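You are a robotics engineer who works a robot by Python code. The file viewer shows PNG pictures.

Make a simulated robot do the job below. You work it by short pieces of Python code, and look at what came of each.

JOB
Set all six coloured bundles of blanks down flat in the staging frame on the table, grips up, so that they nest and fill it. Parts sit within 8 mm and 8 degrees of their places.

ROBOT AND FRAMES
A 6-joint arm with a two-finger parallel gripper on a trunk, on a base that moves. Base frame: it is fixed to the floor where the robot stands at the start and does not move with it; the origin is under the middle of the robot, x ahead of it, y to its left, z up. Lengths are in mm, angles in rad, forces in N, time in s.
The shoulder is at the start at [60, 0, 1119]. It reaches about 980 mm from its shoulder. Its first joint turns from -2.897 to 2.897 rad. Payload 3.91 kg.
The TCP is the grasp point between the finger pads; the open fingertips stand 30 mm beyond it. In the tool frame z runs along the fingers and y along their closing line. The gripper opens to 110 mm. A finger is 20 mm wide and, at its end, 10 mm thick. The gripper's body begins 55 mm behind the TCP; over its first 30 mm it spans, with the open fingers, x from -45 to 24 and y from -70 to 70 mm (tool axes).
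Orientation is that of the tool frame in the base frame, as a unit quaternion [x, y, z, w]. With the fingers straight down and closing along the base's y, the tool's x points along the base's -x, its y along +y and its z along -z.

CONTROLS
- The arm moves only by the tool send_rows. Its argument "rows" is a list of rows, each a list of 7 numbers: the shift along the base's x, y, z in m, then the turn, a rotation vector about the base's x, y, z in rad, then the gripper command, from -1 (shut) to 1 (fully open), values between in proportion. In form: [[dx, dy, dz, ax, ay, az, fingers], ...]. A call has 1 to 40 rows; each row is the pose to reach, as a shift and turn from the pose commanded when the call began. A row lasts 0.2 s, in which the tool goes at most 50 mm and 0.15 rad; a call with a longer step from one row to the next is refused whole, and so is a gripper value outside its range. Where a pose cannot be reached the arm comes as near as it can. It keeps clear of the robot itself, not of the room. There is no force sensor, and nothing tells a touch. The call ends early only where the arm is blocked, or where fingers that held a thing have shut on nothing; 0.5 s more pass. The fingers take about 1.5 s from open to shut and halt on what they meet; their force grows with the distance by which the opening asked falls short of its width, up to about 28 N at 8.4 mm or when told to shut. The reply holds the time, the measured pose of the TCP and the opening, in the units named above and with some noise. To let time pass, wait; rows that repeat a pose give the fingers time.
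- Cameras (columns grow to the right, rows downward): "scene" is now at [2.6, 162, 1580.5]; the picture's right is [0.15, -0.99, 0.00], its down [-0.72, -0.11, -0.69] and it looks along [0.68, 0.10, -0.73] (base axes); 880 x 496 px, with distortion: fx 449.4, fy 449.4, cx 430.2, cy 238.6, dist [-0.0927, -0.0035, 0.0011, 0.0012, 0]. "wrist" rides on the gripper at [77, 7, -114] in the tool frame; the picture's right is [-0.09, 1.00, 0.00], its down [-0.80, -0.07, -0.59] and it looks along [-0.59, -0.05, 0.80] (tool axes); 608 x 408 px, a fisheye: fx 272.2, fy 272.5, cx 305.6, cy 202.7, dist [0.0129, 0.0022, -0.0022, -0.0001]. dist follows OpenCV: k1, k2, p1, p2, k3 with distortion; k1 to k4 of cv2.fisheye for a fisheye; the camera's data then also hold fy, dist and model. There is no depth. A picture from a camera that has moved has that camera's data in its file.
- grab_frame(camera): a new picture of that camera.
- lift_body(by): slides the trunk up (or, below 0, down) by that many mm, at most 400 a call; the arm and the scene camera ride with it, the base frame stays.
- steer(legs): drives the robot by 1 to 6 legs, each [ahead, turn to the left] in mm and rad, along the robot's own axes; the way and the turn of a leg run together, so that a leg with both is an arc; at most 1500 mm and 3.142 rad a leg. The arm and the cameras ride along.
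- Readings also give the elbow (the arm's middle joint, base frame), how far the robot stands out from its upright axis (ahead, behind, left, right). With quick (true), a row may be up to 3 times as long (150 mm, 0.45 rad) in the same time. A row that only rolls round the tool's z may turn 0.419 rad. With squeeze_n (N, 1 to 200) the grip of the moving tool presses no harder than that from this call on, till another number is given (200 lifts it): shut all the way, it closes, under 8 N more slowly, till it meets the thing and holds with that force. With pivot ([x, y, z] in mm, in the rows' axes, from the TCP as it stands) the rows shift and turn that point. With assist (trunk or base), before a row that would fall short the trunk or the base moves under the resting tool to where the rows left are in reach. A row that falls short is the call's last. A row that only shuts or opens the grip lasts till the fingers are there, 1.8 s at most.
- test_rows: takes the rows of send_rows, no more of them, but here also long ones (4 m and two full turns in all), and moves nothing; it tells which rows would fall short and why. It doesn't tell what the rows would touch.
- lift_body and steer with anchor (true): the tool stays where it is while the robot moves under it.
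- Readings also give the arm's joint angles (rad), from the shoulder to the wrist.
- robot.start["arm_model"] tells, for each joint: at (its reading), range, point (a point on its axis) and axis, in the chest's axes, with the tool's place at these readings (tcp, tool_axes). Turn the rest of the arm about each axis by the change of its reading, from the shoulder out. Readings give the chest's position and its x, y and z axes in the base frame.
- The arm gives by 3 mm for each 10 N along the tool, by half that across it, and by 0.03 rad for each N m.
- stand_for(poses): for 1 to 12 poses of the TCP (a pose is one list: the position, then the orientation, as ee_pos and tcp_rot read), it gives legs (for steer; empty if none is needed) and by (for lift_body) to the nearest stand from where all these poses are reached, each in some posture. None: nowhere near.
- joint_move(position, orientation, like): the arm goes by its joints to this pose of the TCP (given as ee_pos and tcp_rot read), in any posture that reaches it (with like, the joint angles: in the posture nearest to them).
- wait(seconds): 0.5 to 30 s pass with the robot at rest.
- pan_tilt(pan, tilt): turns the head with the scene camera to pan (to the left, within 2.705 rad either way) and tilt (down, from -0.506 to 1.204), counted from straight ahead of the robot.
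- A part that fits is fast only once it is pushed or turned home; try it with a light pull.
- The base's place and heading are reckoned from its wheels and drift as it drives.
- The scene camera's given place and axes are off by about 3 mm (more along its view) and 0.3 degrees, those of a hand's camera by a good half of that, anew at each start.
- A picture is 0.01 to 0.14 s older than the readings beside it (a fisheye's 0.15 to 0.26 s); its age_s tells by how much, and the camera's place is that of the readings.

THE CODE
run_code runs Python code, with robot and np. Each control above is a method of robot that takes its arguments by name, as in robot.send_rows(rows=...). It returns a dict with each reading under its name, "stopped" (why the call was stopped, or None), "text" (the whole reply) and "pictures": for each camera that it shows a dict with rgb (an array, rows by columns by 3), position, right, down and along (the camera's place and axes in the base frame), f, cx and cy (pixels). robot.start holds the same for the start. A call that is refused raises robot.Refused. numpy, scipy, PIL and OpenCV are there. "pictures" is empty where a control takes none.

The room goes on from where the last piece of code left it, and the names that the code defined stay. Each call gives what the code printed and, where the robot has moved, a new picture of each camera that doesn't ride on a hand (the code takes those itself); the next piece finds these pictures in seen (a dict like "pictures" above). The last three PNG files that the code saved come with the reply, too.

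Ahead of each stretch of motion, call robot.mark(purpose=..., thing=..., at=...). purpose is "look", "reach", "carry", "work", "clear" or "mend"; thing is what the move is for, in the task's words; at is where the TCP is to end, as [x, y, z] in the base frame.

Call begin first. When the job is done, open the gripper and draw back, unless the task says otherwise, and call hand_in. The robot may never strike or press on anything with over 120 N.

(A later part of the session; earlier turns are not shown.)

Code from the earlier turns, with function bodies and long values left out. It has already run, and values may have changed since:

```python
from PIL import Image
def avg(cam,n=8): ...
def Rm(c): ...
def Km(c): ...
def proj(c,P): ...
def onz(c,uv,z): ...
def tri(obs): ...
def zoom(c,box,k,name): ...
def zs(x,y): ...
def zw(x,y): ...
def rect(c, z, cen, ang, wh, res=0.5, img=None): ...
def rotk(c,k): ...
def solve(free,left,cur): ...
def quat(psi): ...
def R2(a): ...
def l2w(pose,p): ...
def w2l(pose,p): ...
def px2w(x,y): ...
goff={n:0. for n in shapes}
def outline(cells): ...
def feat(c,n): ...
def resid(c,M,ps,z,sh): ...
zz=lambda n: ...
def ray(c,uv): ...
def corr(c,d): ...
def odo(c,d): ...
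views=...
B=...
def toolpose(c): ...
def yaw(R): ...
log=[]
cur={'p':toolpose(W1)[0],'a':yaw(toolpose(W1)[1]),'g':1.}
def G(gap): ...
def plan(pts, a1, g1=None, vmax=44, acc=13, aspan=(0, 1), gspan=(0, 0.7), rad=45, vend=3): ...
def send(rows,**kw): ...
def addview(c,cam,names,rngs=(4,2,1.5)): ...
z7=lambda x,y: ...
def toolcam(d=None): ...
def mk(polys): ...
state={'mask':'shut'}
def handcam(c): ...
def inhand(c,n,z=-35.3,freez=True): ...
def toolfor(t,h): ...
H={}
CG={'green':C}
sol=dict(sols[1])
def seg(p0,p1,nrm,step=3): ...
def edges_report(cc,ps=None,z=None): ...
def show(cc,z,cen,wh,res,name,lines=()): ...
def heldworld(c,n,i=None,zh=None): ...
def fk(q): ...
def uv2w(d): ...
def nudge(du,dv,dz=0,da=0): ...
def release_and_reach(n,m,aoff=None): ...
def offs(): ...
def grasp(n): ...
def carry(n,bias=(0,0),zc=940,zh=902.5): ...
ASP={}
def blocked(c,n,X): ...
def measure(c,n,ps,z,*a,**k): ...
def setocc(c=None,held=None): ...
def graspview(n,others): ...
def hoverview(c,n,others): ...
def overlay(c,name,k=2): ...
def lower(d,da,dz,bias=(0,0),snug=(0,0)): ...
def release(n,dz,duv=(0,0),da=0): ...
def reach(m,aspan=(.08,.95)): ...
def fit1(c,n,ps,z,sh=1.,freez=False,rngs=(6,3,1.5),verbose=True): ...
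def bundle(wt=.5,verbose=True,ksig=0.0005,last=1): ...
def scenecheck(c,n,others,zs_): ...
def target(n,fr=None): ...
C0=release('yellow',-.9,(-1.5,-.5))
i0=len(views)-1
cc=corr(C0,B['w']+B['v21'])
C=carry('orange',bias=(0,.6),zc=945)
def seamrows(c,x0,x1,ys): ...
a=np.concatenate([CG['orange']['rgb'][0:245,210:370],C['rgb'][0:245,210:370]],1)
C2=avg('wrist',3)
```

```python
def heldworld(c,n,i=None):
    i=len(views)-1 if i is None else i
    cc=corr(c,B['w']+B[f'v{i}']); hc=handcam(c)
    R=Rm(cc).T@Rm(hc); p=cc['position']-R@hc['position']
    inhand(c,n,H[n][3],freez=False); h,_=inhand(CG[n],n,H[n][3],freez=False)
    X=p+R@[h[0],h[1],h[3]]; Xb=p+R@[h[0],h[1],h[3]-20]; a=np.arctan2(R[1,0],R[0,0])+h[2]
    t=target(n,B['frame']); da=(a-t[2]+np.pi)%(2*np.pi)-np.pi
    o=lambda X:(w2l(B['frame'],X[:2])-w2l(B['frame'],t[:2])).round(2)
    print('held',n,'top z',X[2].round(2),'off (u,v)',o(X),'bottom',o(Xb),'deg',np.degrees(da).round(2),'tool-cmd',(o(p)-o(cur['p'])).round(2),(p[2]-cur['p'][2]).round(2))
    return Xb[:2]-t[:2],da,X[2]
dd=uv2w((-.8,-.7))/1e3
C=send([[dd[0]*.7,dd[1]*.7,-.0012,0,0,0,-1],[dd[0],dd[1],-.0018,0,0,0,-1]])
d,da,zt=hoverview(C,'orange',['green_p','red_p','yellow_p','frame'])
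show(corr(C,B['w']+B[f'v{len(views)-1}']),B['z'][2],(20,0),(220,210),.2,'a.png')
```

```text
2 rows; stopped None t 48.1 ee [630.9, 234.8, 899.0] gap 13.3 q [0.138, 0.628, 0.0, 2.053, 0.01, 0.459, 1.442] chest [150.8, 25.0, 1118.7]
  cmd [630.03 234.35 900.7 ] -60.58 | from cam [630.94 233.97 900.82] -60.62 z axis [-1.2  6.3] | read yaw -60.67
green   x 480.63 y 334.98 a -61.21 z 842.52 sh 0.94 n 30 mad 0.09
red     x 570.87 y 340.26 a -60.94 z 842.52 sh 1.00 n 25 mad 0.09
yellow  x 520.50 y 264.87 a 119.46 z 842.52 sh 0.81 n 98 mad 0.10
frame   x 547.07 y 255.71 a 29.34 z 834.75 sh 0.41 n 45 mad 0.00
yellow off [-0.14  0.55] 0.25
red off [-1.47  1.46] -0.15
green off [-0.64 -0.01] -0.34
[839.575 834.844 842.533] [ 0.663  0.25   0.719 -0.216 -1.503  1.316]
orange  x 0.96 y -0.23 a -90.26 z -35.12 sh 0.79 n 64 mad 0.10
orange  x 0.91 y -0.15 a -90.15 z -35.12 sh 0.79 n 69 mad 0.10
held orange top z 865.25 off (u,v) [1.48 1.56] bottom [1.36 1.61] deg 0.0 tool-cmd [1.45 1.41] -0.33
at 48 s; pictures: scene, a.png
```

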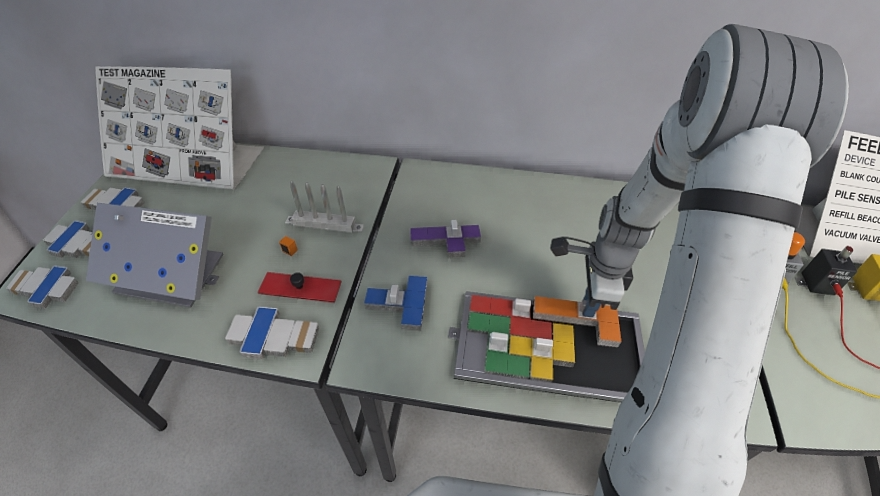

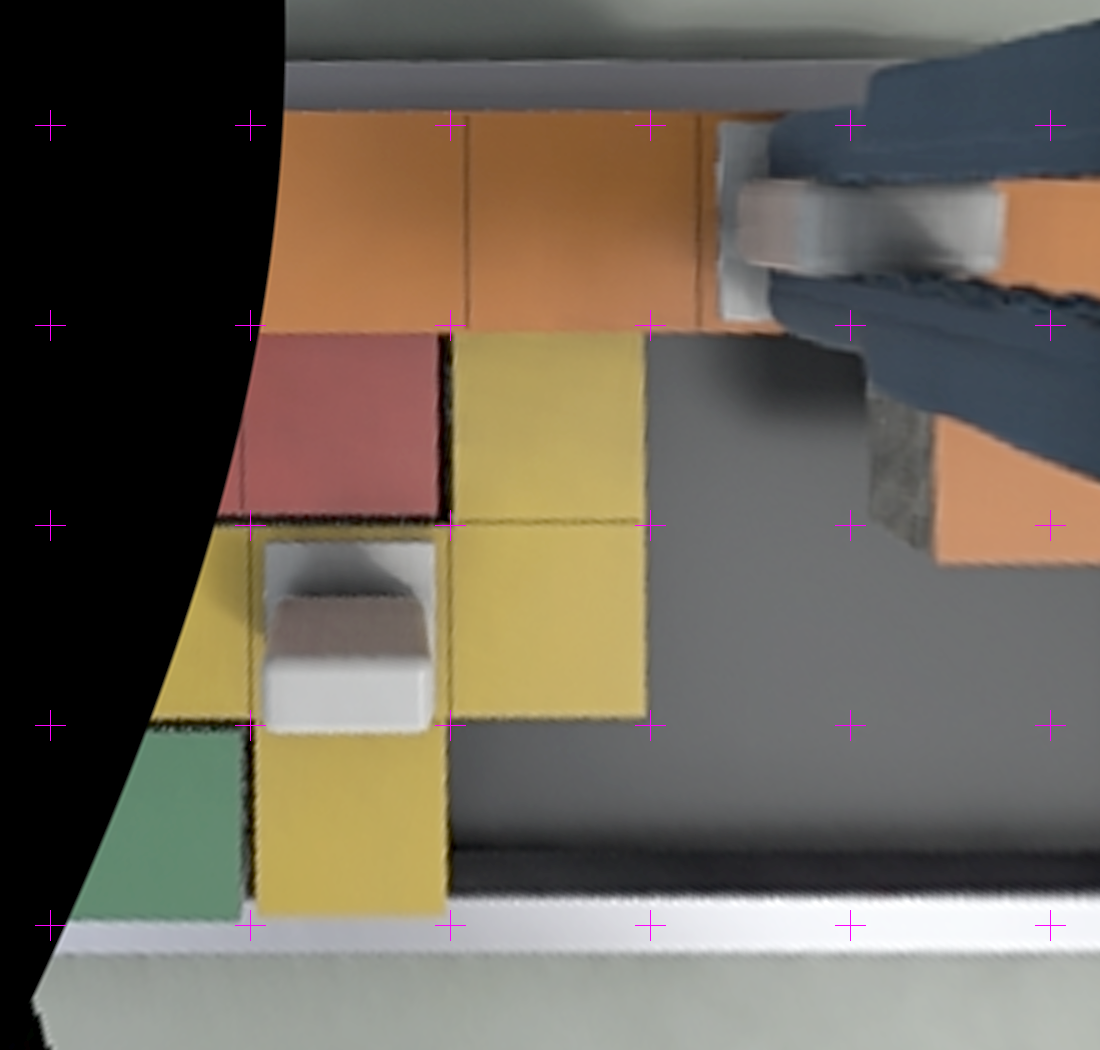

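```python
C=send(lower(uv2w((.9,.45)),0,900.7-879.0)); zoom(C,(0,0,608,408),2,'w.png')
d,da,zt=hoverview(C,'orange',['red_p','yellow_p','frame'])
print(seamrows(C,290,305,(61,130)))
```

```text
7 rows; stopped None t 49.9 ee [629.3, 235.2, 878.1] gap 13.3 q [0.133, 0.675, 0.0, 2.053, 0.012, 0.412, 1.445] chest [150.8, 25.0, 1118.7]
  cmd [629.2  234.91 879.  ] -60.58 | from cam [629.1  234.99 879.75] -60.61 z axis [-0.8  4.7] | read yaw -60.67
red     x 571.88 y 339.33 a -60.85 z 842.53 sh 0.99 n 27 mad 0.09
yellow  x 521.54 y 263.83 a 119.44 z 842.53 sh 0.87 n 111 mad 0.08
frame   x 547.56 y 256.07 a 29.23 z 834.84 sh 0.40 n 39 mad 0.01
yellow off [-0.11  0.58] 0.22
red off [-1.43  1.49] -0.14
green off [-0.63  0.01] -0.34
[839.646 834.936 842.553] [ 0.358 -0.407 -0.183 -1.638 -0.798  0.837]
orange  x 0.90 y -0.16 a -90.34 z -35.12 sh 0.88 n 69 mad 0.20
orange  x 0.92 y -0.14 a -90.17 z -35.12 sh 0.79 n 69 mad 0.10
held orange top z 844.41 off (u,v) [-1.54  0.22] bottom [-1.66  0.26] deg -0.05 tool-cmd [-0.7   0.47] 0.53
[ 60.14 129.7 ]
at 50 s; pictures: scene, w.png
```

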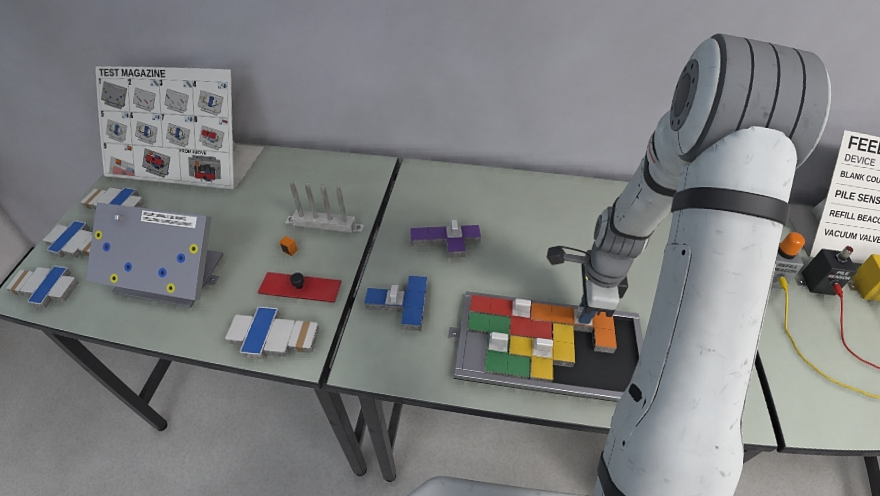

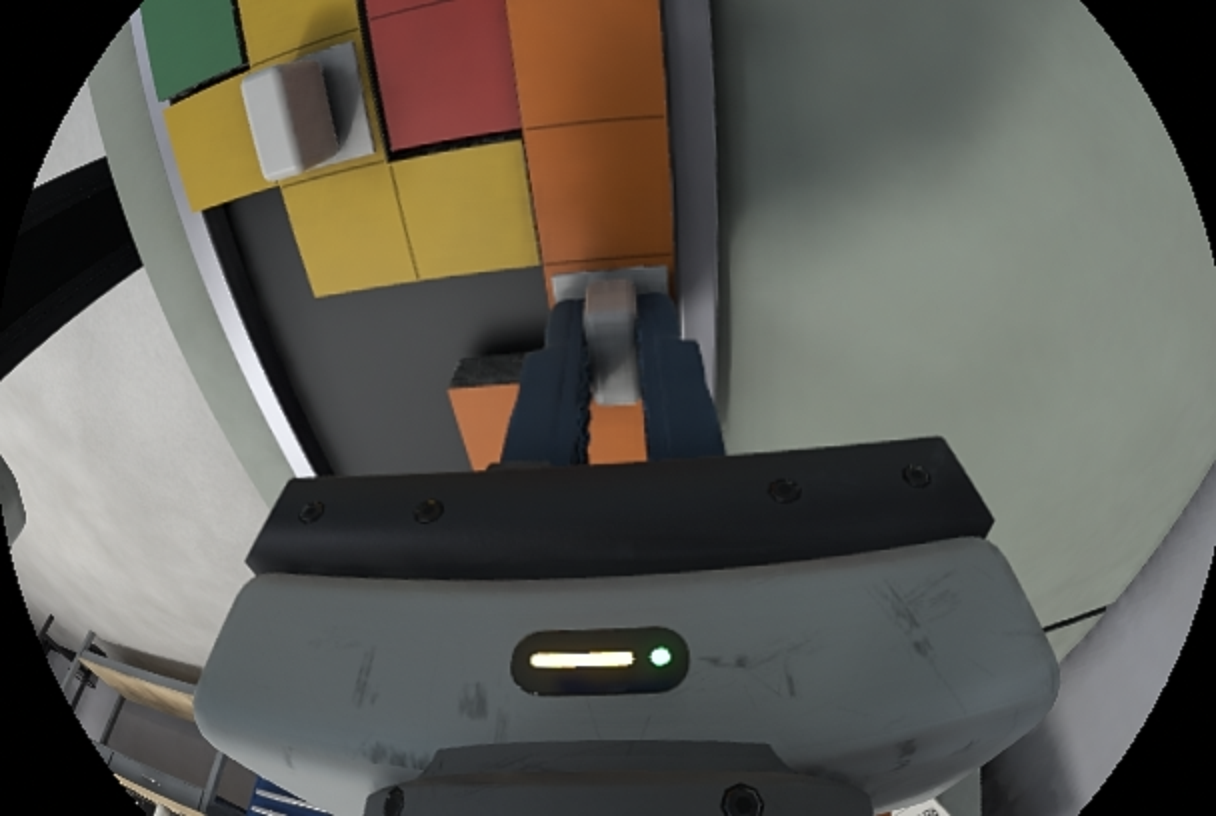

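```python
C0=release('orange',-1.2,(.9,.7)); C=reach('blue'); zoom(C,(0,0,608,408),2,'w.png')
B['orange_p']=target('orange',B['frame']); setocc()
state['mask']='half'; addview(C0,'w',['yellow_p','red_p','orange_p','frame'],rngs=(5,2,1.5)); i0=len(views)-1
state['mask']='open'; addview(C,'w',['blue','purple','green_p','red_p'])
addview(avg('scene'),'s',['yellow_p','orange_p','frame','purple'],rngs=(2,1.5)); bundle(last=3); offs()
show(corr(C0,B['w']+B[f'v{i0}']),B['z'][2],(40,0),(220,210),.25,'a.png')
```

```text
2 rows; stopped None t 50.8 ee [631.1, 234.4, 877.3] gap 30.2 q [0.134, 0.679, 0.0, 2.051, 0.012, 0.41, 1.443] chest [150.8, 25.0, 1118.7]
  cmd [630.25 234.47 877.8 ] -60.58 | from cam [629.97 234.39 878.58] -60.64 z axis [-0.7  5.7] | read yaw -60.67
18 rows; stopped None t 54.9 ee [437.9, 554.4, 901.8] gap 42.5 q [-0.599, 0.757, 0.0, 1.752, -0.003, 0.63, 0.552] chest [150.8, 25.0, 1118.7]
  cmd [439.43 553.15 903.  ] 33.41 | from cam [438.89 553.63 902.12] 33.23 z axis [1.3 1. ] | read yaw 33.25
yellow  x 521.22 y 263.75 a 119.36 z 842.55 sh 0.71 n 111 mad 0.10
red     x 571.60 y 339.32 a -60.91 z 842.55 sh 0.93 n 39 mad 0.02
orange  x 630.35 y 233.78 a -150.81 z 842.55 sh 0.84 n 50 mad 0.10
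frame   x 547.02 y 255.79 a 29.26 z 834.94 sh 0.41 n 38 mad 0.02
blue    x 439.21 y 552.27 a 33.35 z 839.65 sh 1.08 n 97 mad 0.10
purple few
green   x 482.92 y 333.79 a -61.25 z 842.55 sh -0.61 n 56 mad 0.08
red     x 571.04 y 339.88 a -60.82 z 842.55 sh 1.07 n 102 mad 0.20
yellow few
orange  x 630.65 y 235.14 a -150.33 z 842.55 sh 1.19 n 37 mad 0.06
frame   x 548.79 y 255.88 a 29.45 z 834.94 sh 0.10 n 80 mad 0.09
purple  x 660.09 y 570.73 a 42.37 z 839.65 sh 1.22 n 87 mad 0.09
27 yellow_p 111 0.11; 27 red_p 39 0.07; 27 orange_p 50 0.1; 27 frame 38 0.05; [ 0.384 -0.644  0.377] [-1.333 -0.764  0.253]
28 blue 97 0.07; 28 green_p 56 0.25; 28 red_p 102 0.11; [ 0.784  0.578 -0.405] [-0.084  0.544  1.512]
29 orange_p 37 0.06; 29 frame 80 0.07; 29 purple 87 0.07; [-0.054  0.08   0.237] [ 0.008  0.031 -0.663]
w [-0.217 -0.022 -0.993  0.004 -0.001  0.001] z [839.691 835.001 842.586] sh [0.928 0.963 0.644 0.375]
yellow off [-0.09  0.62] 0.21
red off [-1.38  1.49] -0.15
orange off [-1.54  0.91] -0.08
green off [-0.62  0.04] -0.35
at 55 s; pictures: scene, w.png, a.png
```

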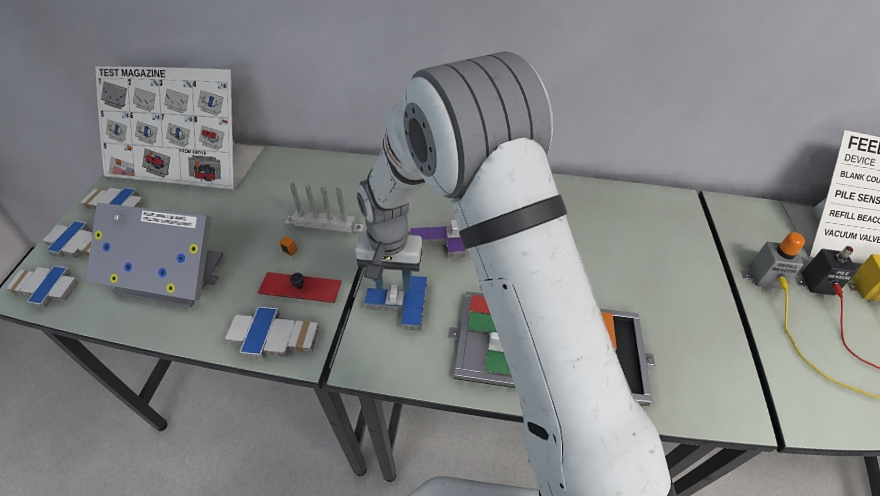

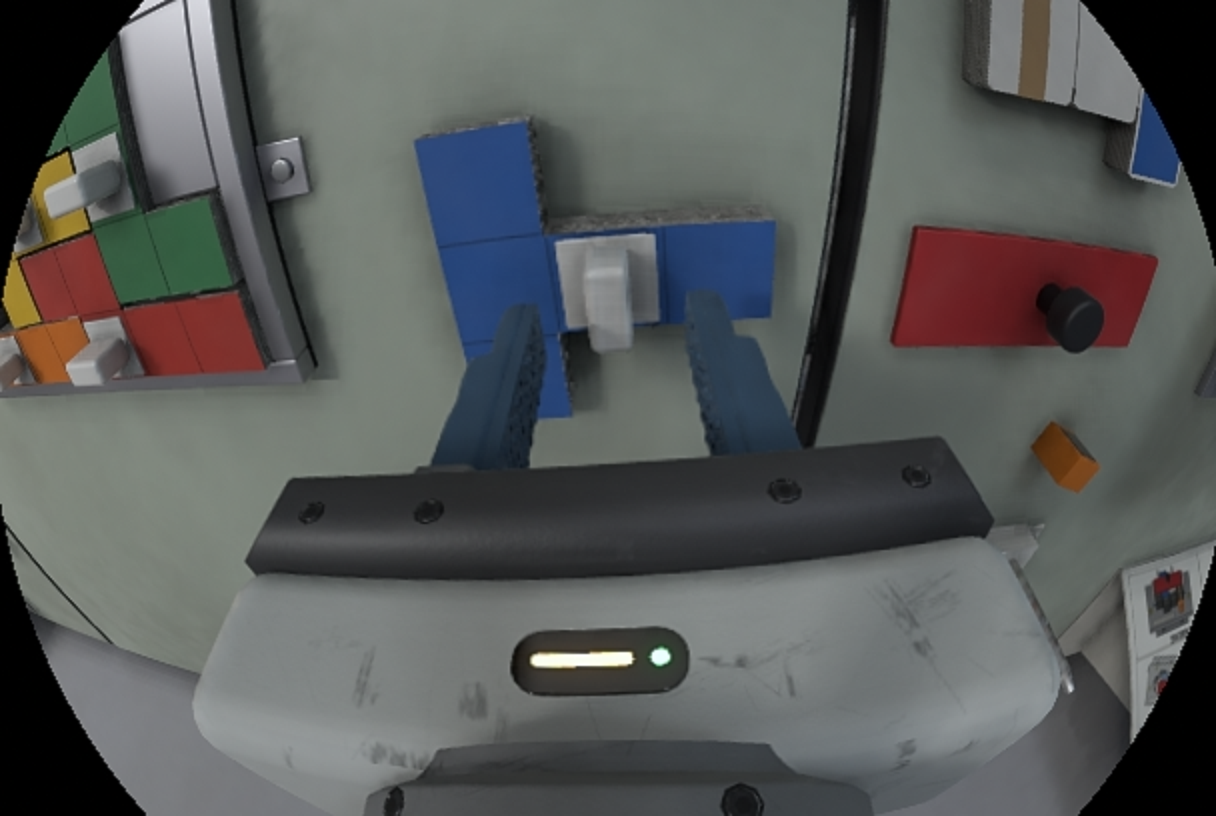

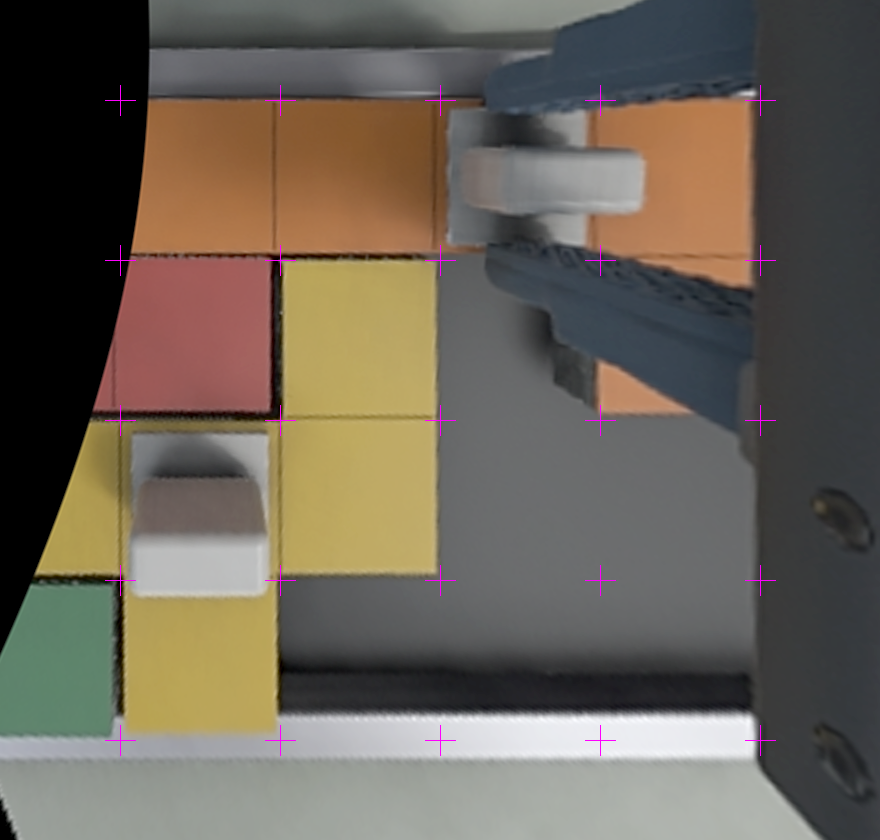

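```python
views[28]['obs'].pop('green_p'); views[29]['obs'].pop('purple'); views[29]['obs'].pop('frame'); bundle(verbose=False); offs()
def carry(n,bias=(0,0),zc=945,zh=901.):
    t=target(n,B['frame']); t[:2]+=uv2w(bias); xy,a=toolfor(t,H[n])
    robot.mark(purpose='carry',thing=f'{n} bundle of blanks',at=[float(xy[0]),float(xy[1]),878])
    rows=plan([[*cur['p'][:2],zc],[*xy,zc],[*xy,zh+6]],a,aspan=ASP.get(n,(.12,.9)),vend=5)
    rows=np.r_[rows,[rows[-1]-[0,0,k/1e3,0,0,0,0] for k in(3.3,5.2,6)]]
    tx=robot.test_rows(rows=rows.tolist())['text']; assert 'every row is in reach' in tx,tx
    return send(rows)
def fixz(n):
    z=B['z'][0]-(toolpose(CG[n])[0][2]+log[-1]['r']['ee_pos'][2]+874.5)/3
    H[n],_=inhand(CG[n],n,.7*z+.3*H[n][3],freez=False)
grasp('blue'); fixz('blue'); C=carry('blue',bias=(-.8,.5))
d,da,zt=hoverview(C,'blue',['green_p','red_p','yellow_p','orange_p','frame']); overlay(C,'w.png')
show(corr(C,B['w']+B[f'v{len(views)-1}']),B['z'][2],(40,0),(220,210),.2,'a.png')
```

```text
yellow off [-0.1   0.62] 0.21
red off [-1.39  1.48] -0.15
orange off [-1.09  0.92] -0.07
green off [-0.6   0.03] -0.34
4 rows; stopped None t 56.5 ee [440.8, 553.7, 873.5] gap 13.5 q [-0.597, 0.813, 0.0, 1.745, -0.003, 0.581, 0.55] chest [150.7, 25.1, 1118.7]
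  cmd [439.42 552.99 874.5 ] 33.4 | from cam [439.73 553.01 872.01] 33.32 z axis [1.3 0.7] | read yaw 33.24
blue    x -1.11 y 0.20 a 0.16 z -33.43 sh 0.98 n 99 mad 0.09
blue    x -1.05 y 0.16 a 0.16 z -33.59 sh 0.94 n 99 mad 0.10
22 rows; stopped None t 61.1 ee [559.0, 193.8, 901.5] gap 13.4 q [0.161, 0.524, 0.0, 2.306, 0.016, 0.311, 1.419] chest [150.7, 25.0, 1118.7]
  cmd [560.81 194.34 901.  ] -60.81 | from cam [558.45 194.5  902.16] -60.86 z axis [-2.   6.9] | read yaw -61.02
green few
red     x 570.86 y 339.57 a -60.97 z 842.58 sh 1.07 n 34 mad 0.09
yellow  x 520.34 y 264.18 a 119.44 z 842.58 sh 0.78 n 46 mad 0.02
orange  x 629.35 y 234.83 a -150.64 z 842.58 sh 1.01 n 80 mad 0.00
frame few
yellow off [-0.11  0.62] 0.21
red off [-1.38  1.48] -0.16
orange off [-1.31  1.09] 0.0
green off [-0.6   0.03] -0.34
[839.719 835.041 842.629] [ 0.886 -0.002  0.428  0.022 -1.819 -0.822]
blue    x -1.13 y 0.15 a 0.07 z -33.59 sh 0.92 n 99 mad 0.09
blue    x -1.04 y 0.20 a 0.15 z -33.59 sh 0.93 n 99 mad 0.09
held blue top z 868.23 off (u,v) [-1.92 -0.15] bottom [-2.05 -0.08] deg -0.03 tool-cmd [-0.94 -0.86] 0.81
at 61 s; pictures: scene, w.png, a.png
```

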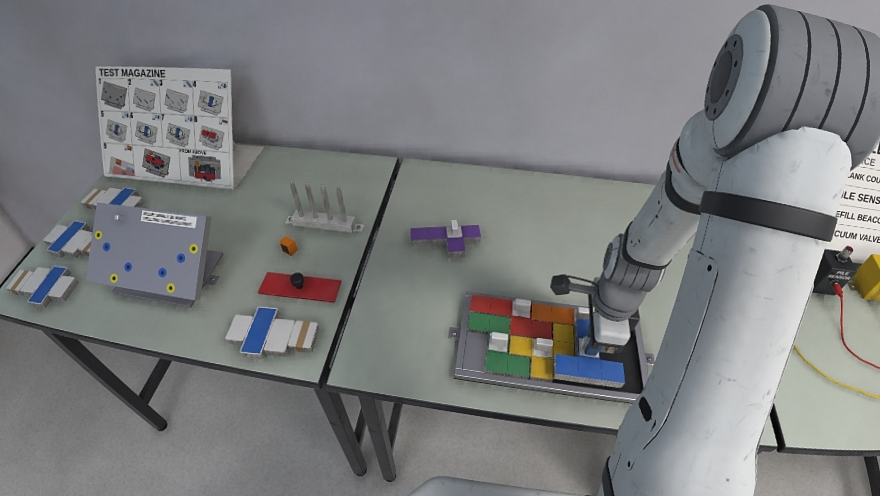

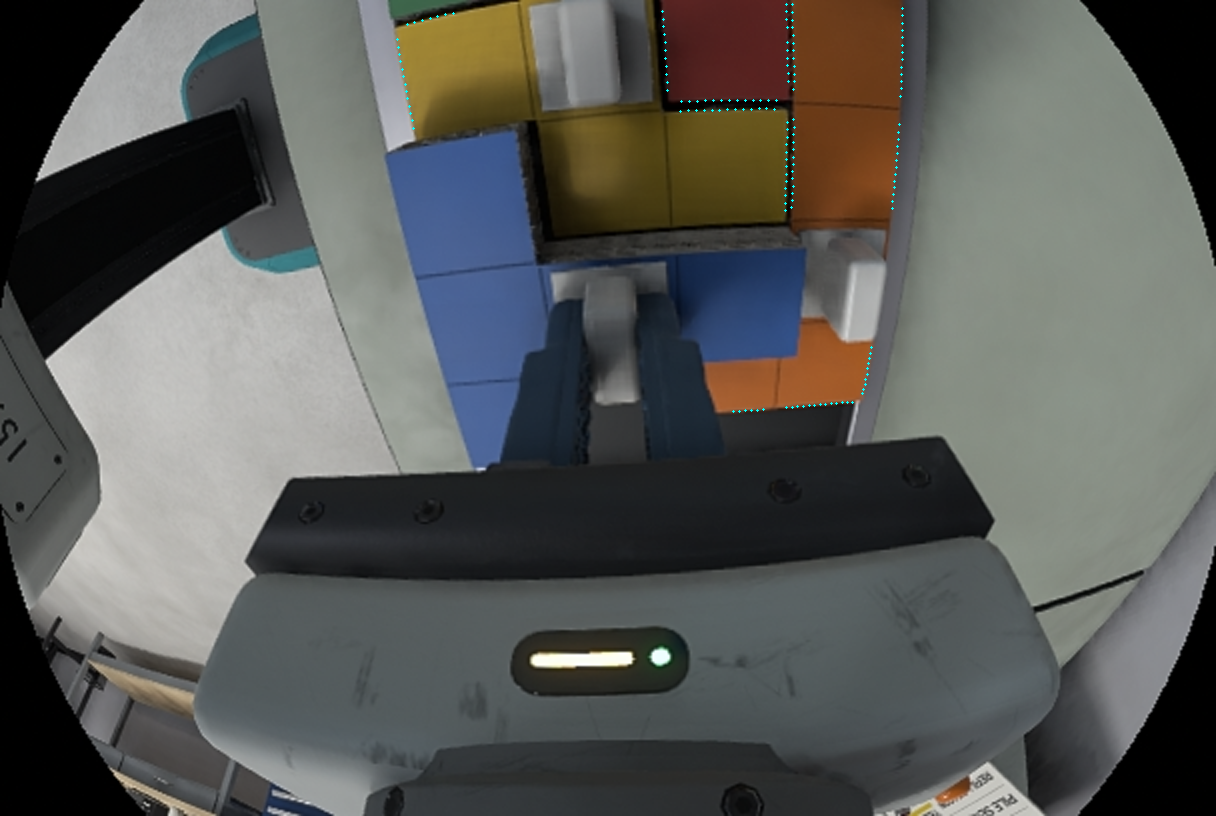

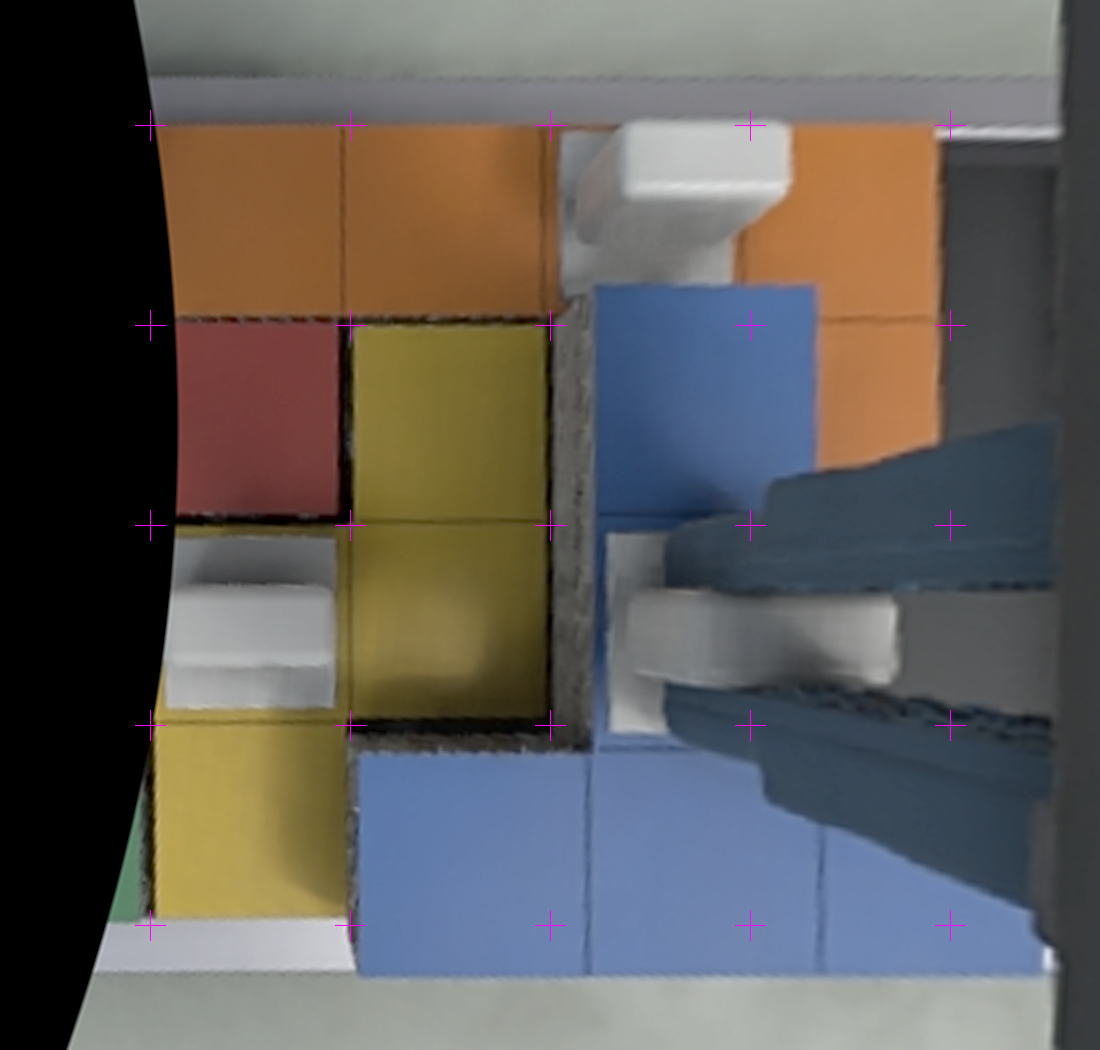

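```python
dd=uv2w((.8,.3))/1e3
C=send([[dd[0]*.8,dd[1]*.8,-.0015,0,0,0,-1],[dd[0],dd[1],-.003,0,0,0,-1],[dd[0],dd[1],-.0038,0,0,0,-1]])
d,da,zt=hoverview(C,'blue',['red_p','yellow_p','orange_p'])
show(corr(C,B['w']+B[f'v{len(views)-1}']),B['z'][2],(40,0),(220,210),.25,'a.png')
```

```text
3 rows; stopped None t 62.1 ee [561.4, 193.1, 897.6] gap 13.4 q [0.166, 0.536, 0.0, 2.3, 0.016, 0.302, 1.414] chest [150.7, 25.0, 1118.7]
  cmd [561.46 193.79 897.2 ] -60.81 | from cam [561.81 193.2  897.16] -60.74 z axis [-0.1  6.2] | read yaw -60.93
red     x 571.19 y 339.03 a -60.73 z 842.63 sh 1.15 n 35 mad 0.08
yellow  x 521.24 y 263.77 a 119.46 z 842.63 sh 0.98 n 66 mad 0.20
orange  x 629.62 y 234.69 a -150.52 z 842.63 sh 1.08 n 78 mad 0.09
yellow off [-0.11  0.62] 0.21
red off [-1.37  1.47] -0.16
orange off [-1.36  1.12] 0.03
green off [-0.6   0.02] -0.34
[839.733 835.044 842.635] [ 0.504  0.005 -0.679 -1.14  -0.591 -1.25 ]
blue    x -1.14 y 0.19 a 0.05 z -33.59 sh 0.94 n 99 mad 0.10
blue    x -1.05 y 0.20 a 0.15 z -33.59 sh 0.93 n 99 mad 0.09
held blue top z 864.04 off (u,v) [0.03 1.71] bottom [-0.1  1.8] deg 0.03 tool-cmd [0.22 0.65] 0.42
at 62 s; pictures: scene, a.png
```

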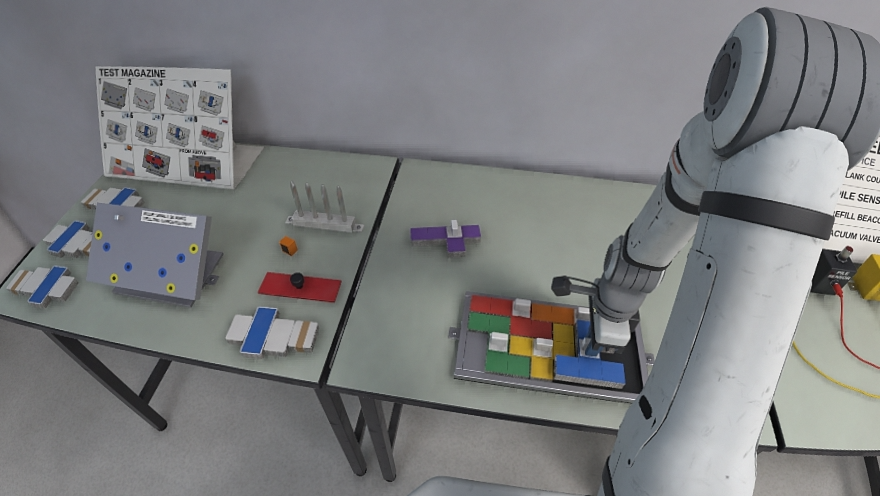

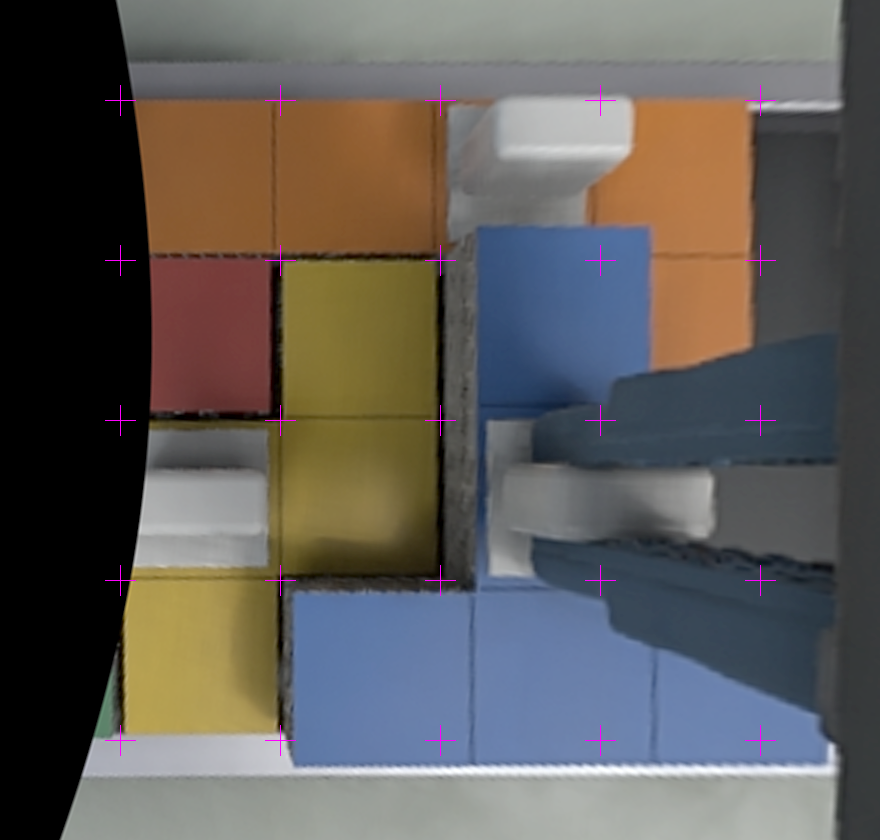

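```python
C=send(lower(uv2w((.45,.8)),0,zt-B['z'][2]-1.2,snug=(-.2,-.7))); zoom(C,(0,0,608,408),2,'w.png')
d,da,zt=hoverview(C,'blue',['red_p','yellow_p','orange_p'])
```

```text
7 rows; stopped None t 63.8 ee [560.1, 193.8, 876.1] gap 13.4 q [0.162, 0.588, 0.0, 2.3, 0.019, 0.25, 1.414] chest [150.7, 25.0, 1118.7]
  cmd [559.84 193.62 876.99] -60.81 | from cam [559.55 194.41 876.2 ] -60.91 z axis [0.3 7.2] | read yaw -60.93
red     x 571.74 y 339.89 a -60.94 z 842.63 sh 1.22 n 34 mad 0.02
yellow  x 521.25 y 264.58 a 119.61 z 842.63 sh 1.00 n 82 mad 0.20
orange  x 628.81 y 236.46 a -150.72 z 842.63 sh 1.15 n 66 mad 0.02
yellow off [-0.11  0.62] 0.2
red off [-1.37  1.46] -0.16
orange off [-1.51  1.03] -0.02
green off [-0.61  0.02] -0.34
[839.71  835.005 842.594] [-0.11   0.552 -0.619  0.087 -1.632 -0.777]
blue    x -0.97 y 0.87 a 0.36 z -33.59 sh 0.30 n 85 mad 0.18
blue    x -1.05 y 0.21 a 0.15 z -33.59 sh 0.93 n 99 mad 0.10
held blue top z 843.45 off (u,v) [-1.54 -0.15] bottom [-1.66 -0.03] deg -0.08 tool-cmd [-0.72  0.25] 0.04
at 64 s; pictures: scene, w.png
```

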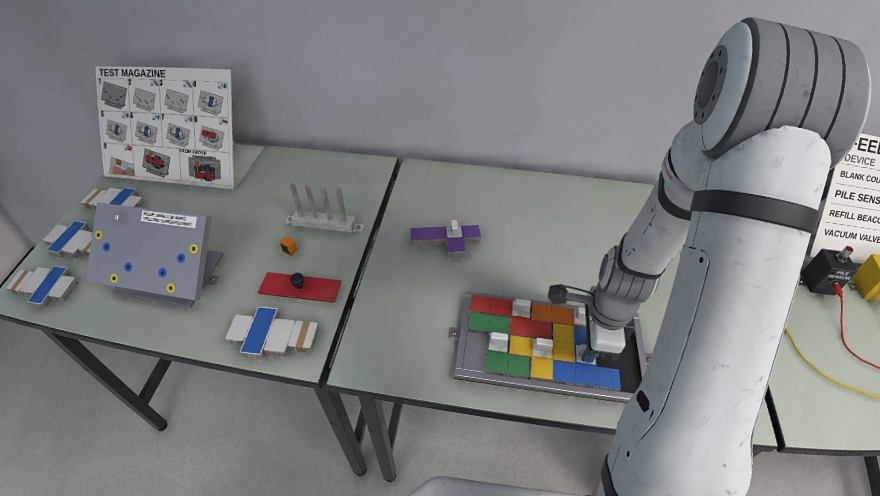

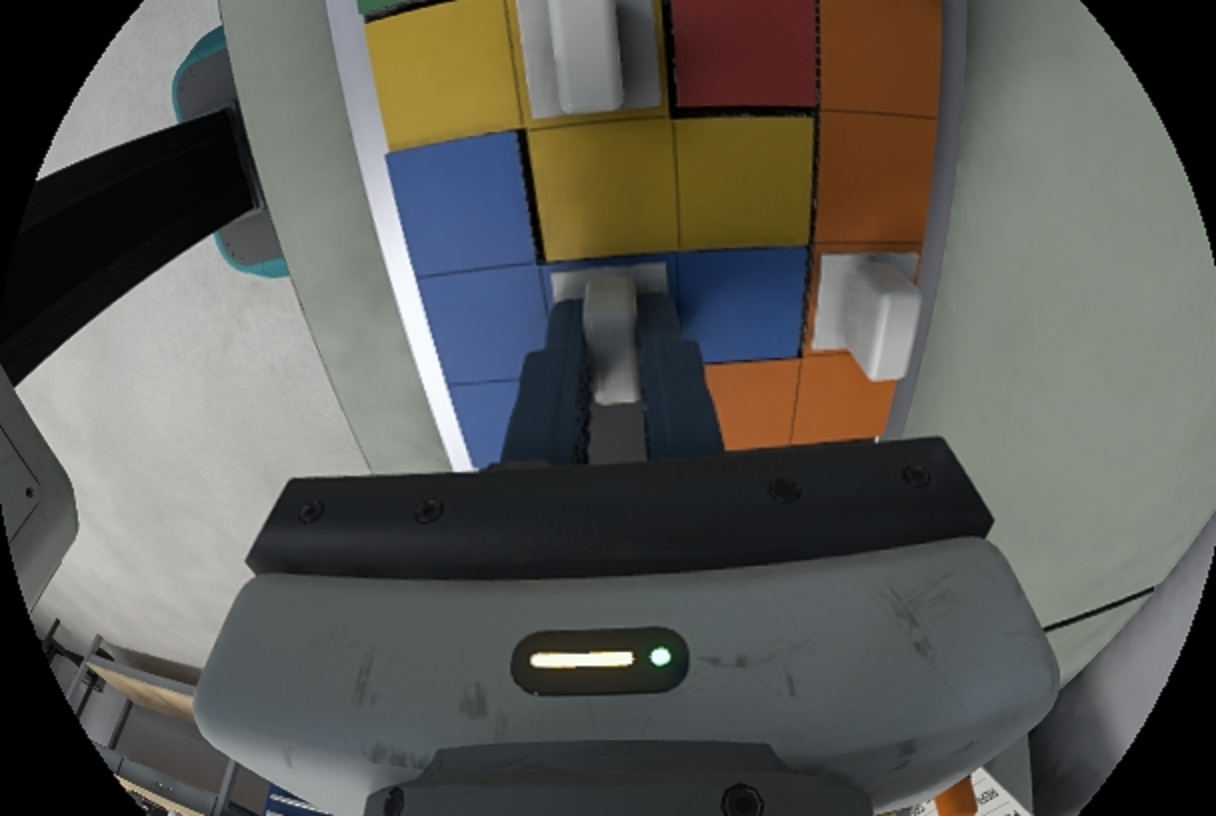

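```python
C0=release('blue',-.6,(0,-.3)); C=reach('purple'); zoom(C,(0,0,608,408),2,'w.png')
B['blue_p']=target('blue',B['frame']); B['blue_p'][:2]+=uv2w((-1.5,-.3)); setocc()
_feat=feat
def feat(c,n):
    f=_feat(c,n); return f if n=='frame' else np.maximum(f,0)
state['mask']='half'; addview(C0,'w',['yellow_p','red_p','orange_p','blue_p'],rngs=(4,2,1.5)); i0=len(views)-1
state['mask']='open'; addview(C,'w',['purple'])
bundle(last=2); offs()
show(corr(C0,B['w']+B[f'v{i0}']),B['z'][2],(40,0),(220,210),.25,'a.png')
```

```text
2 rows; stopped None t 64.6 ee [559.1, 193.5, 876.5] gap 30.4 q [0.162, 0.588, 0.0, 2.302, 0.019, 0.248, 1.412] chest [150.7, 25.0, 1118.7]
  cmd [559.57 193.48 876.39] -60.81 | from cam [559.41 193.65 877.82] -60.94 z axis [0.2 4.1] | read yaw -60.93
19 rows; stopped None t 68.8 ee [660.2, 570.2, 902.7] gap 40.9 q [-0.316, 1.04, 0.0, 1.14, 0.0, 0.963, 0.105] chest [150.9, 25.1, 1118.7]
  cmd [660.08 570.51 903.  ] 42.61 | from cam [659.36 571.12 902.38] 42.59 z axis [-2.8 -3.2] | read yaw 42.35
yellow  x 522.11 y 264.53 a 119.19 z 842.59 sh 0.74 n 94 mad 0.11
red     x 572.85 y 340.11 a -60.98 z 842.59 sh 0.94 n 34 mad 0.03
orange  x 631.51 y 235.07 a -150.67 z 842.59 sh 0.88 n 61 mad 0.10
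blue    x 559.66 y 194.54 a -60.89 z 842.59 sh 0.78 n 80 mad 0.11
purple  x 658.55 y 569.91 a 42.55 z 839.71 sh 1.27 n 124 mad 0.16
33 yellow_p 94 0.08; 33 red_p 34 0.19; 33 orange_p 61 0.1; 33 blue_p 80 0.1; [-0.49  -0.472  0.832] [-1.665 -1.132  1.433]
34 purple 124 0.08; [-0.373  1.39  -1.512] [1.561 0.022 0.402]
w [-0.247  0.047 -0.973  0.003 -0.001  0.001] z [839.582 834.934 842.553] sh [0.938 0.962 0.638 0.365]
blue off [-1.05 -0.48] 0.02
yellow off [-0.14  0.64] 0.18
red off [-1.38  1.46] -0.16
orange off [-1.58  1.03] -0.01
green off [-0.61  0.02] -0.34
at 69 s; pictures: scene, w.png, a.png
```

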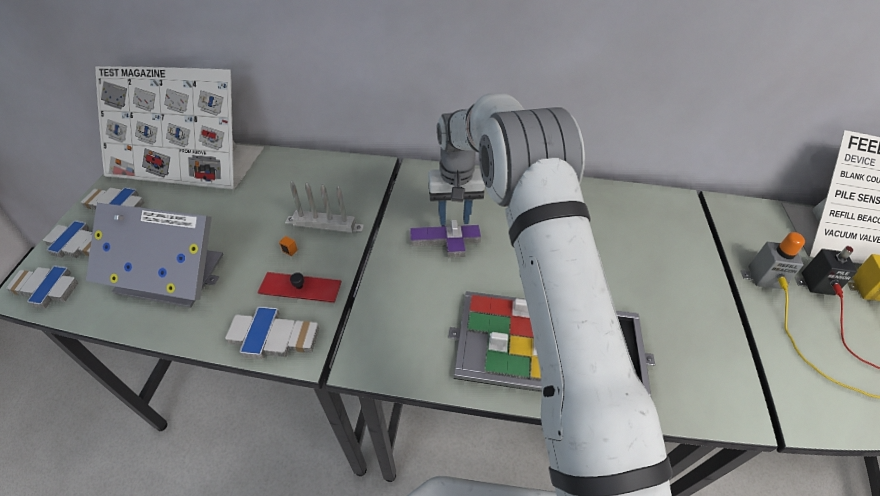

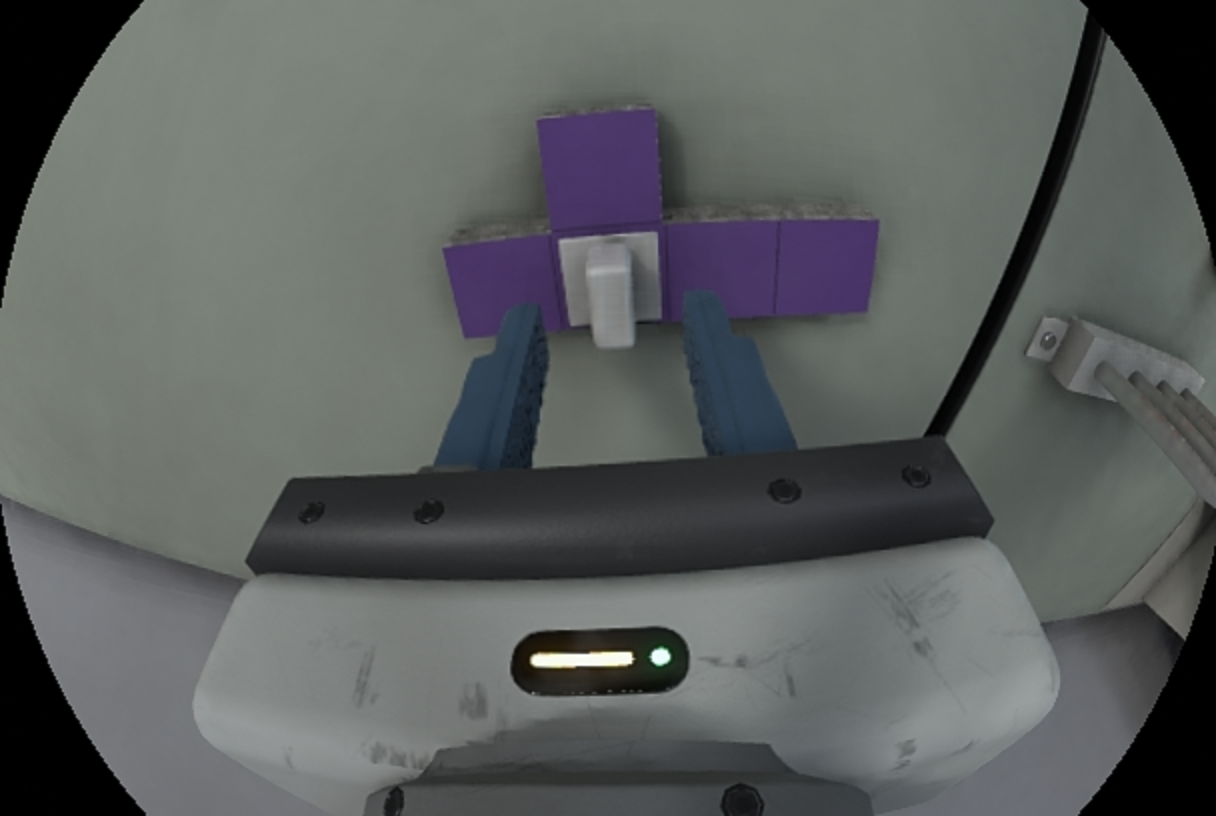

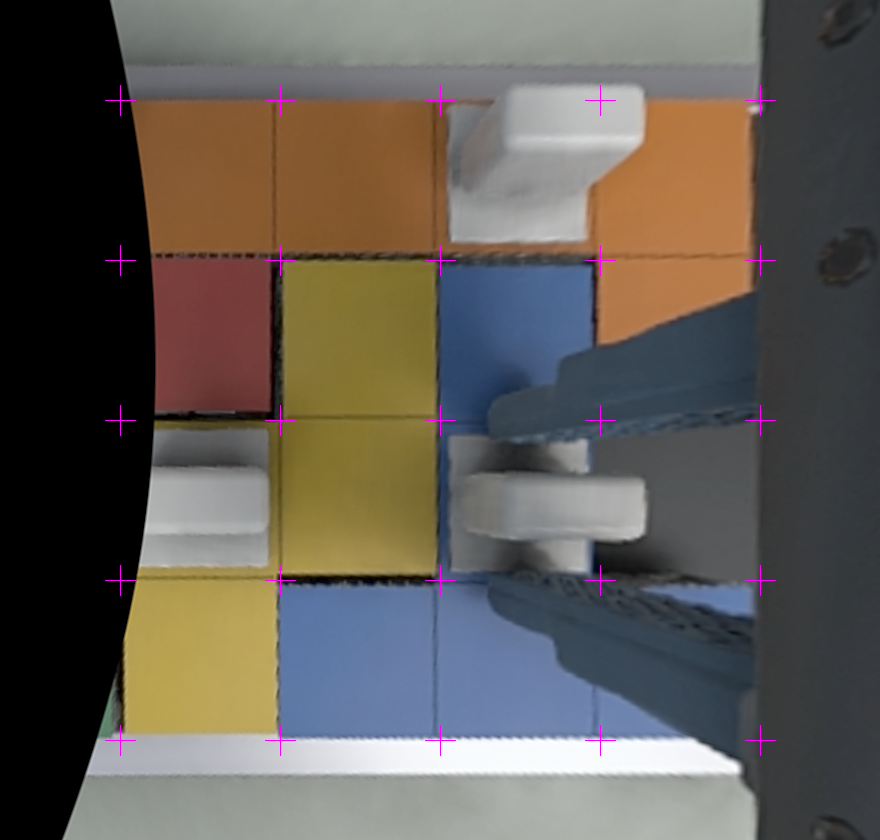

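```python
grasp('purple'); fixz('purple'); C=carry('purple',bias=(-.6,0),zc=960,zh=B['z'][2]+20+3-H['purple'][3])
d,da,zt=hoverview(C,'purple',['yellow_p','orange_p','blue_p','frame']); overlay(C,'w.png')
show(corr(C,B['w']+B[f'v{len(views)-1}']),B['z'][2],(100,0),(220,230),.25,'a.png')
```

```text
4 rows; stopped None t 70.8 ee [658.9, 571.6, 874.6] gap 13.2 q [-0.316, 1.086, 0.0, 1.131, -0.002, 0.929, 0.105] chest [150.8, 25.2, 1118.7]
  cmd [660.02 570.5  874.5 ] 42.61 | from cam [659.16 571.28 875.45] 42.59 z axis [-2.  -2.6] | read yaw 42.35
purple  x 0.30 y 0.20 a -0.07 z -35.13 sh 0.98 n 135 mad 0.09
purple  x 0.35 y 0.21 a -0.07 z -35.23 sh 0.96 n 135 mad 0.10
24 rows; stopped None t 75.8 ee [598.4, 126.2, 901.6] gap 13.2 q [0.353, 0.546, 0.0, 2.246, -0.007, 0.349, 1.237] chest [150.8, 25.0, 1118.7]
  cmd [598.91 125.36 900.78] -60.58 | from cam [600.01 126.92 902.43] -60.37 z axis [-0.6 -0.7] | read yaw -60.41
yellow few
orange  x 630.84 y 235.88 a -150.63 z 842.55 sh 0.78 n 46 mad 0.07
blue    x 560.15 y 195.87 a -60.78 z 842.55 sh 0.91 n 65 mad 0.09
frame few
blue off [-1.09 -0.44] 0.02
yellow off [-0.14  0.64] 0.18
red off [-1.38  1.46] -0.16
orange off [-1.48  1.02] -0.03
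green off [-0.61  0.03] -0.34
[839.551 834.903 842.526] [-0.662  0.148  0.278  0.122  0.057  1.967]
purple  x 0.19 y 0.18 a -0.06 z -35.23 sh 0.99 n 125 mad 0.10
purple  x 0.36 y 0.19 a -0.06 z -35.23 sh 0.96 n 135 mad 0.10
held purple top z 867.07 off (u,v) [-1.17  0.89] bottom [-1.17  0.85] deg 0.3 tool-cmd [-0.57  1.02] 1.52
at 76 s; pictures: scene, w.png, a.png
```

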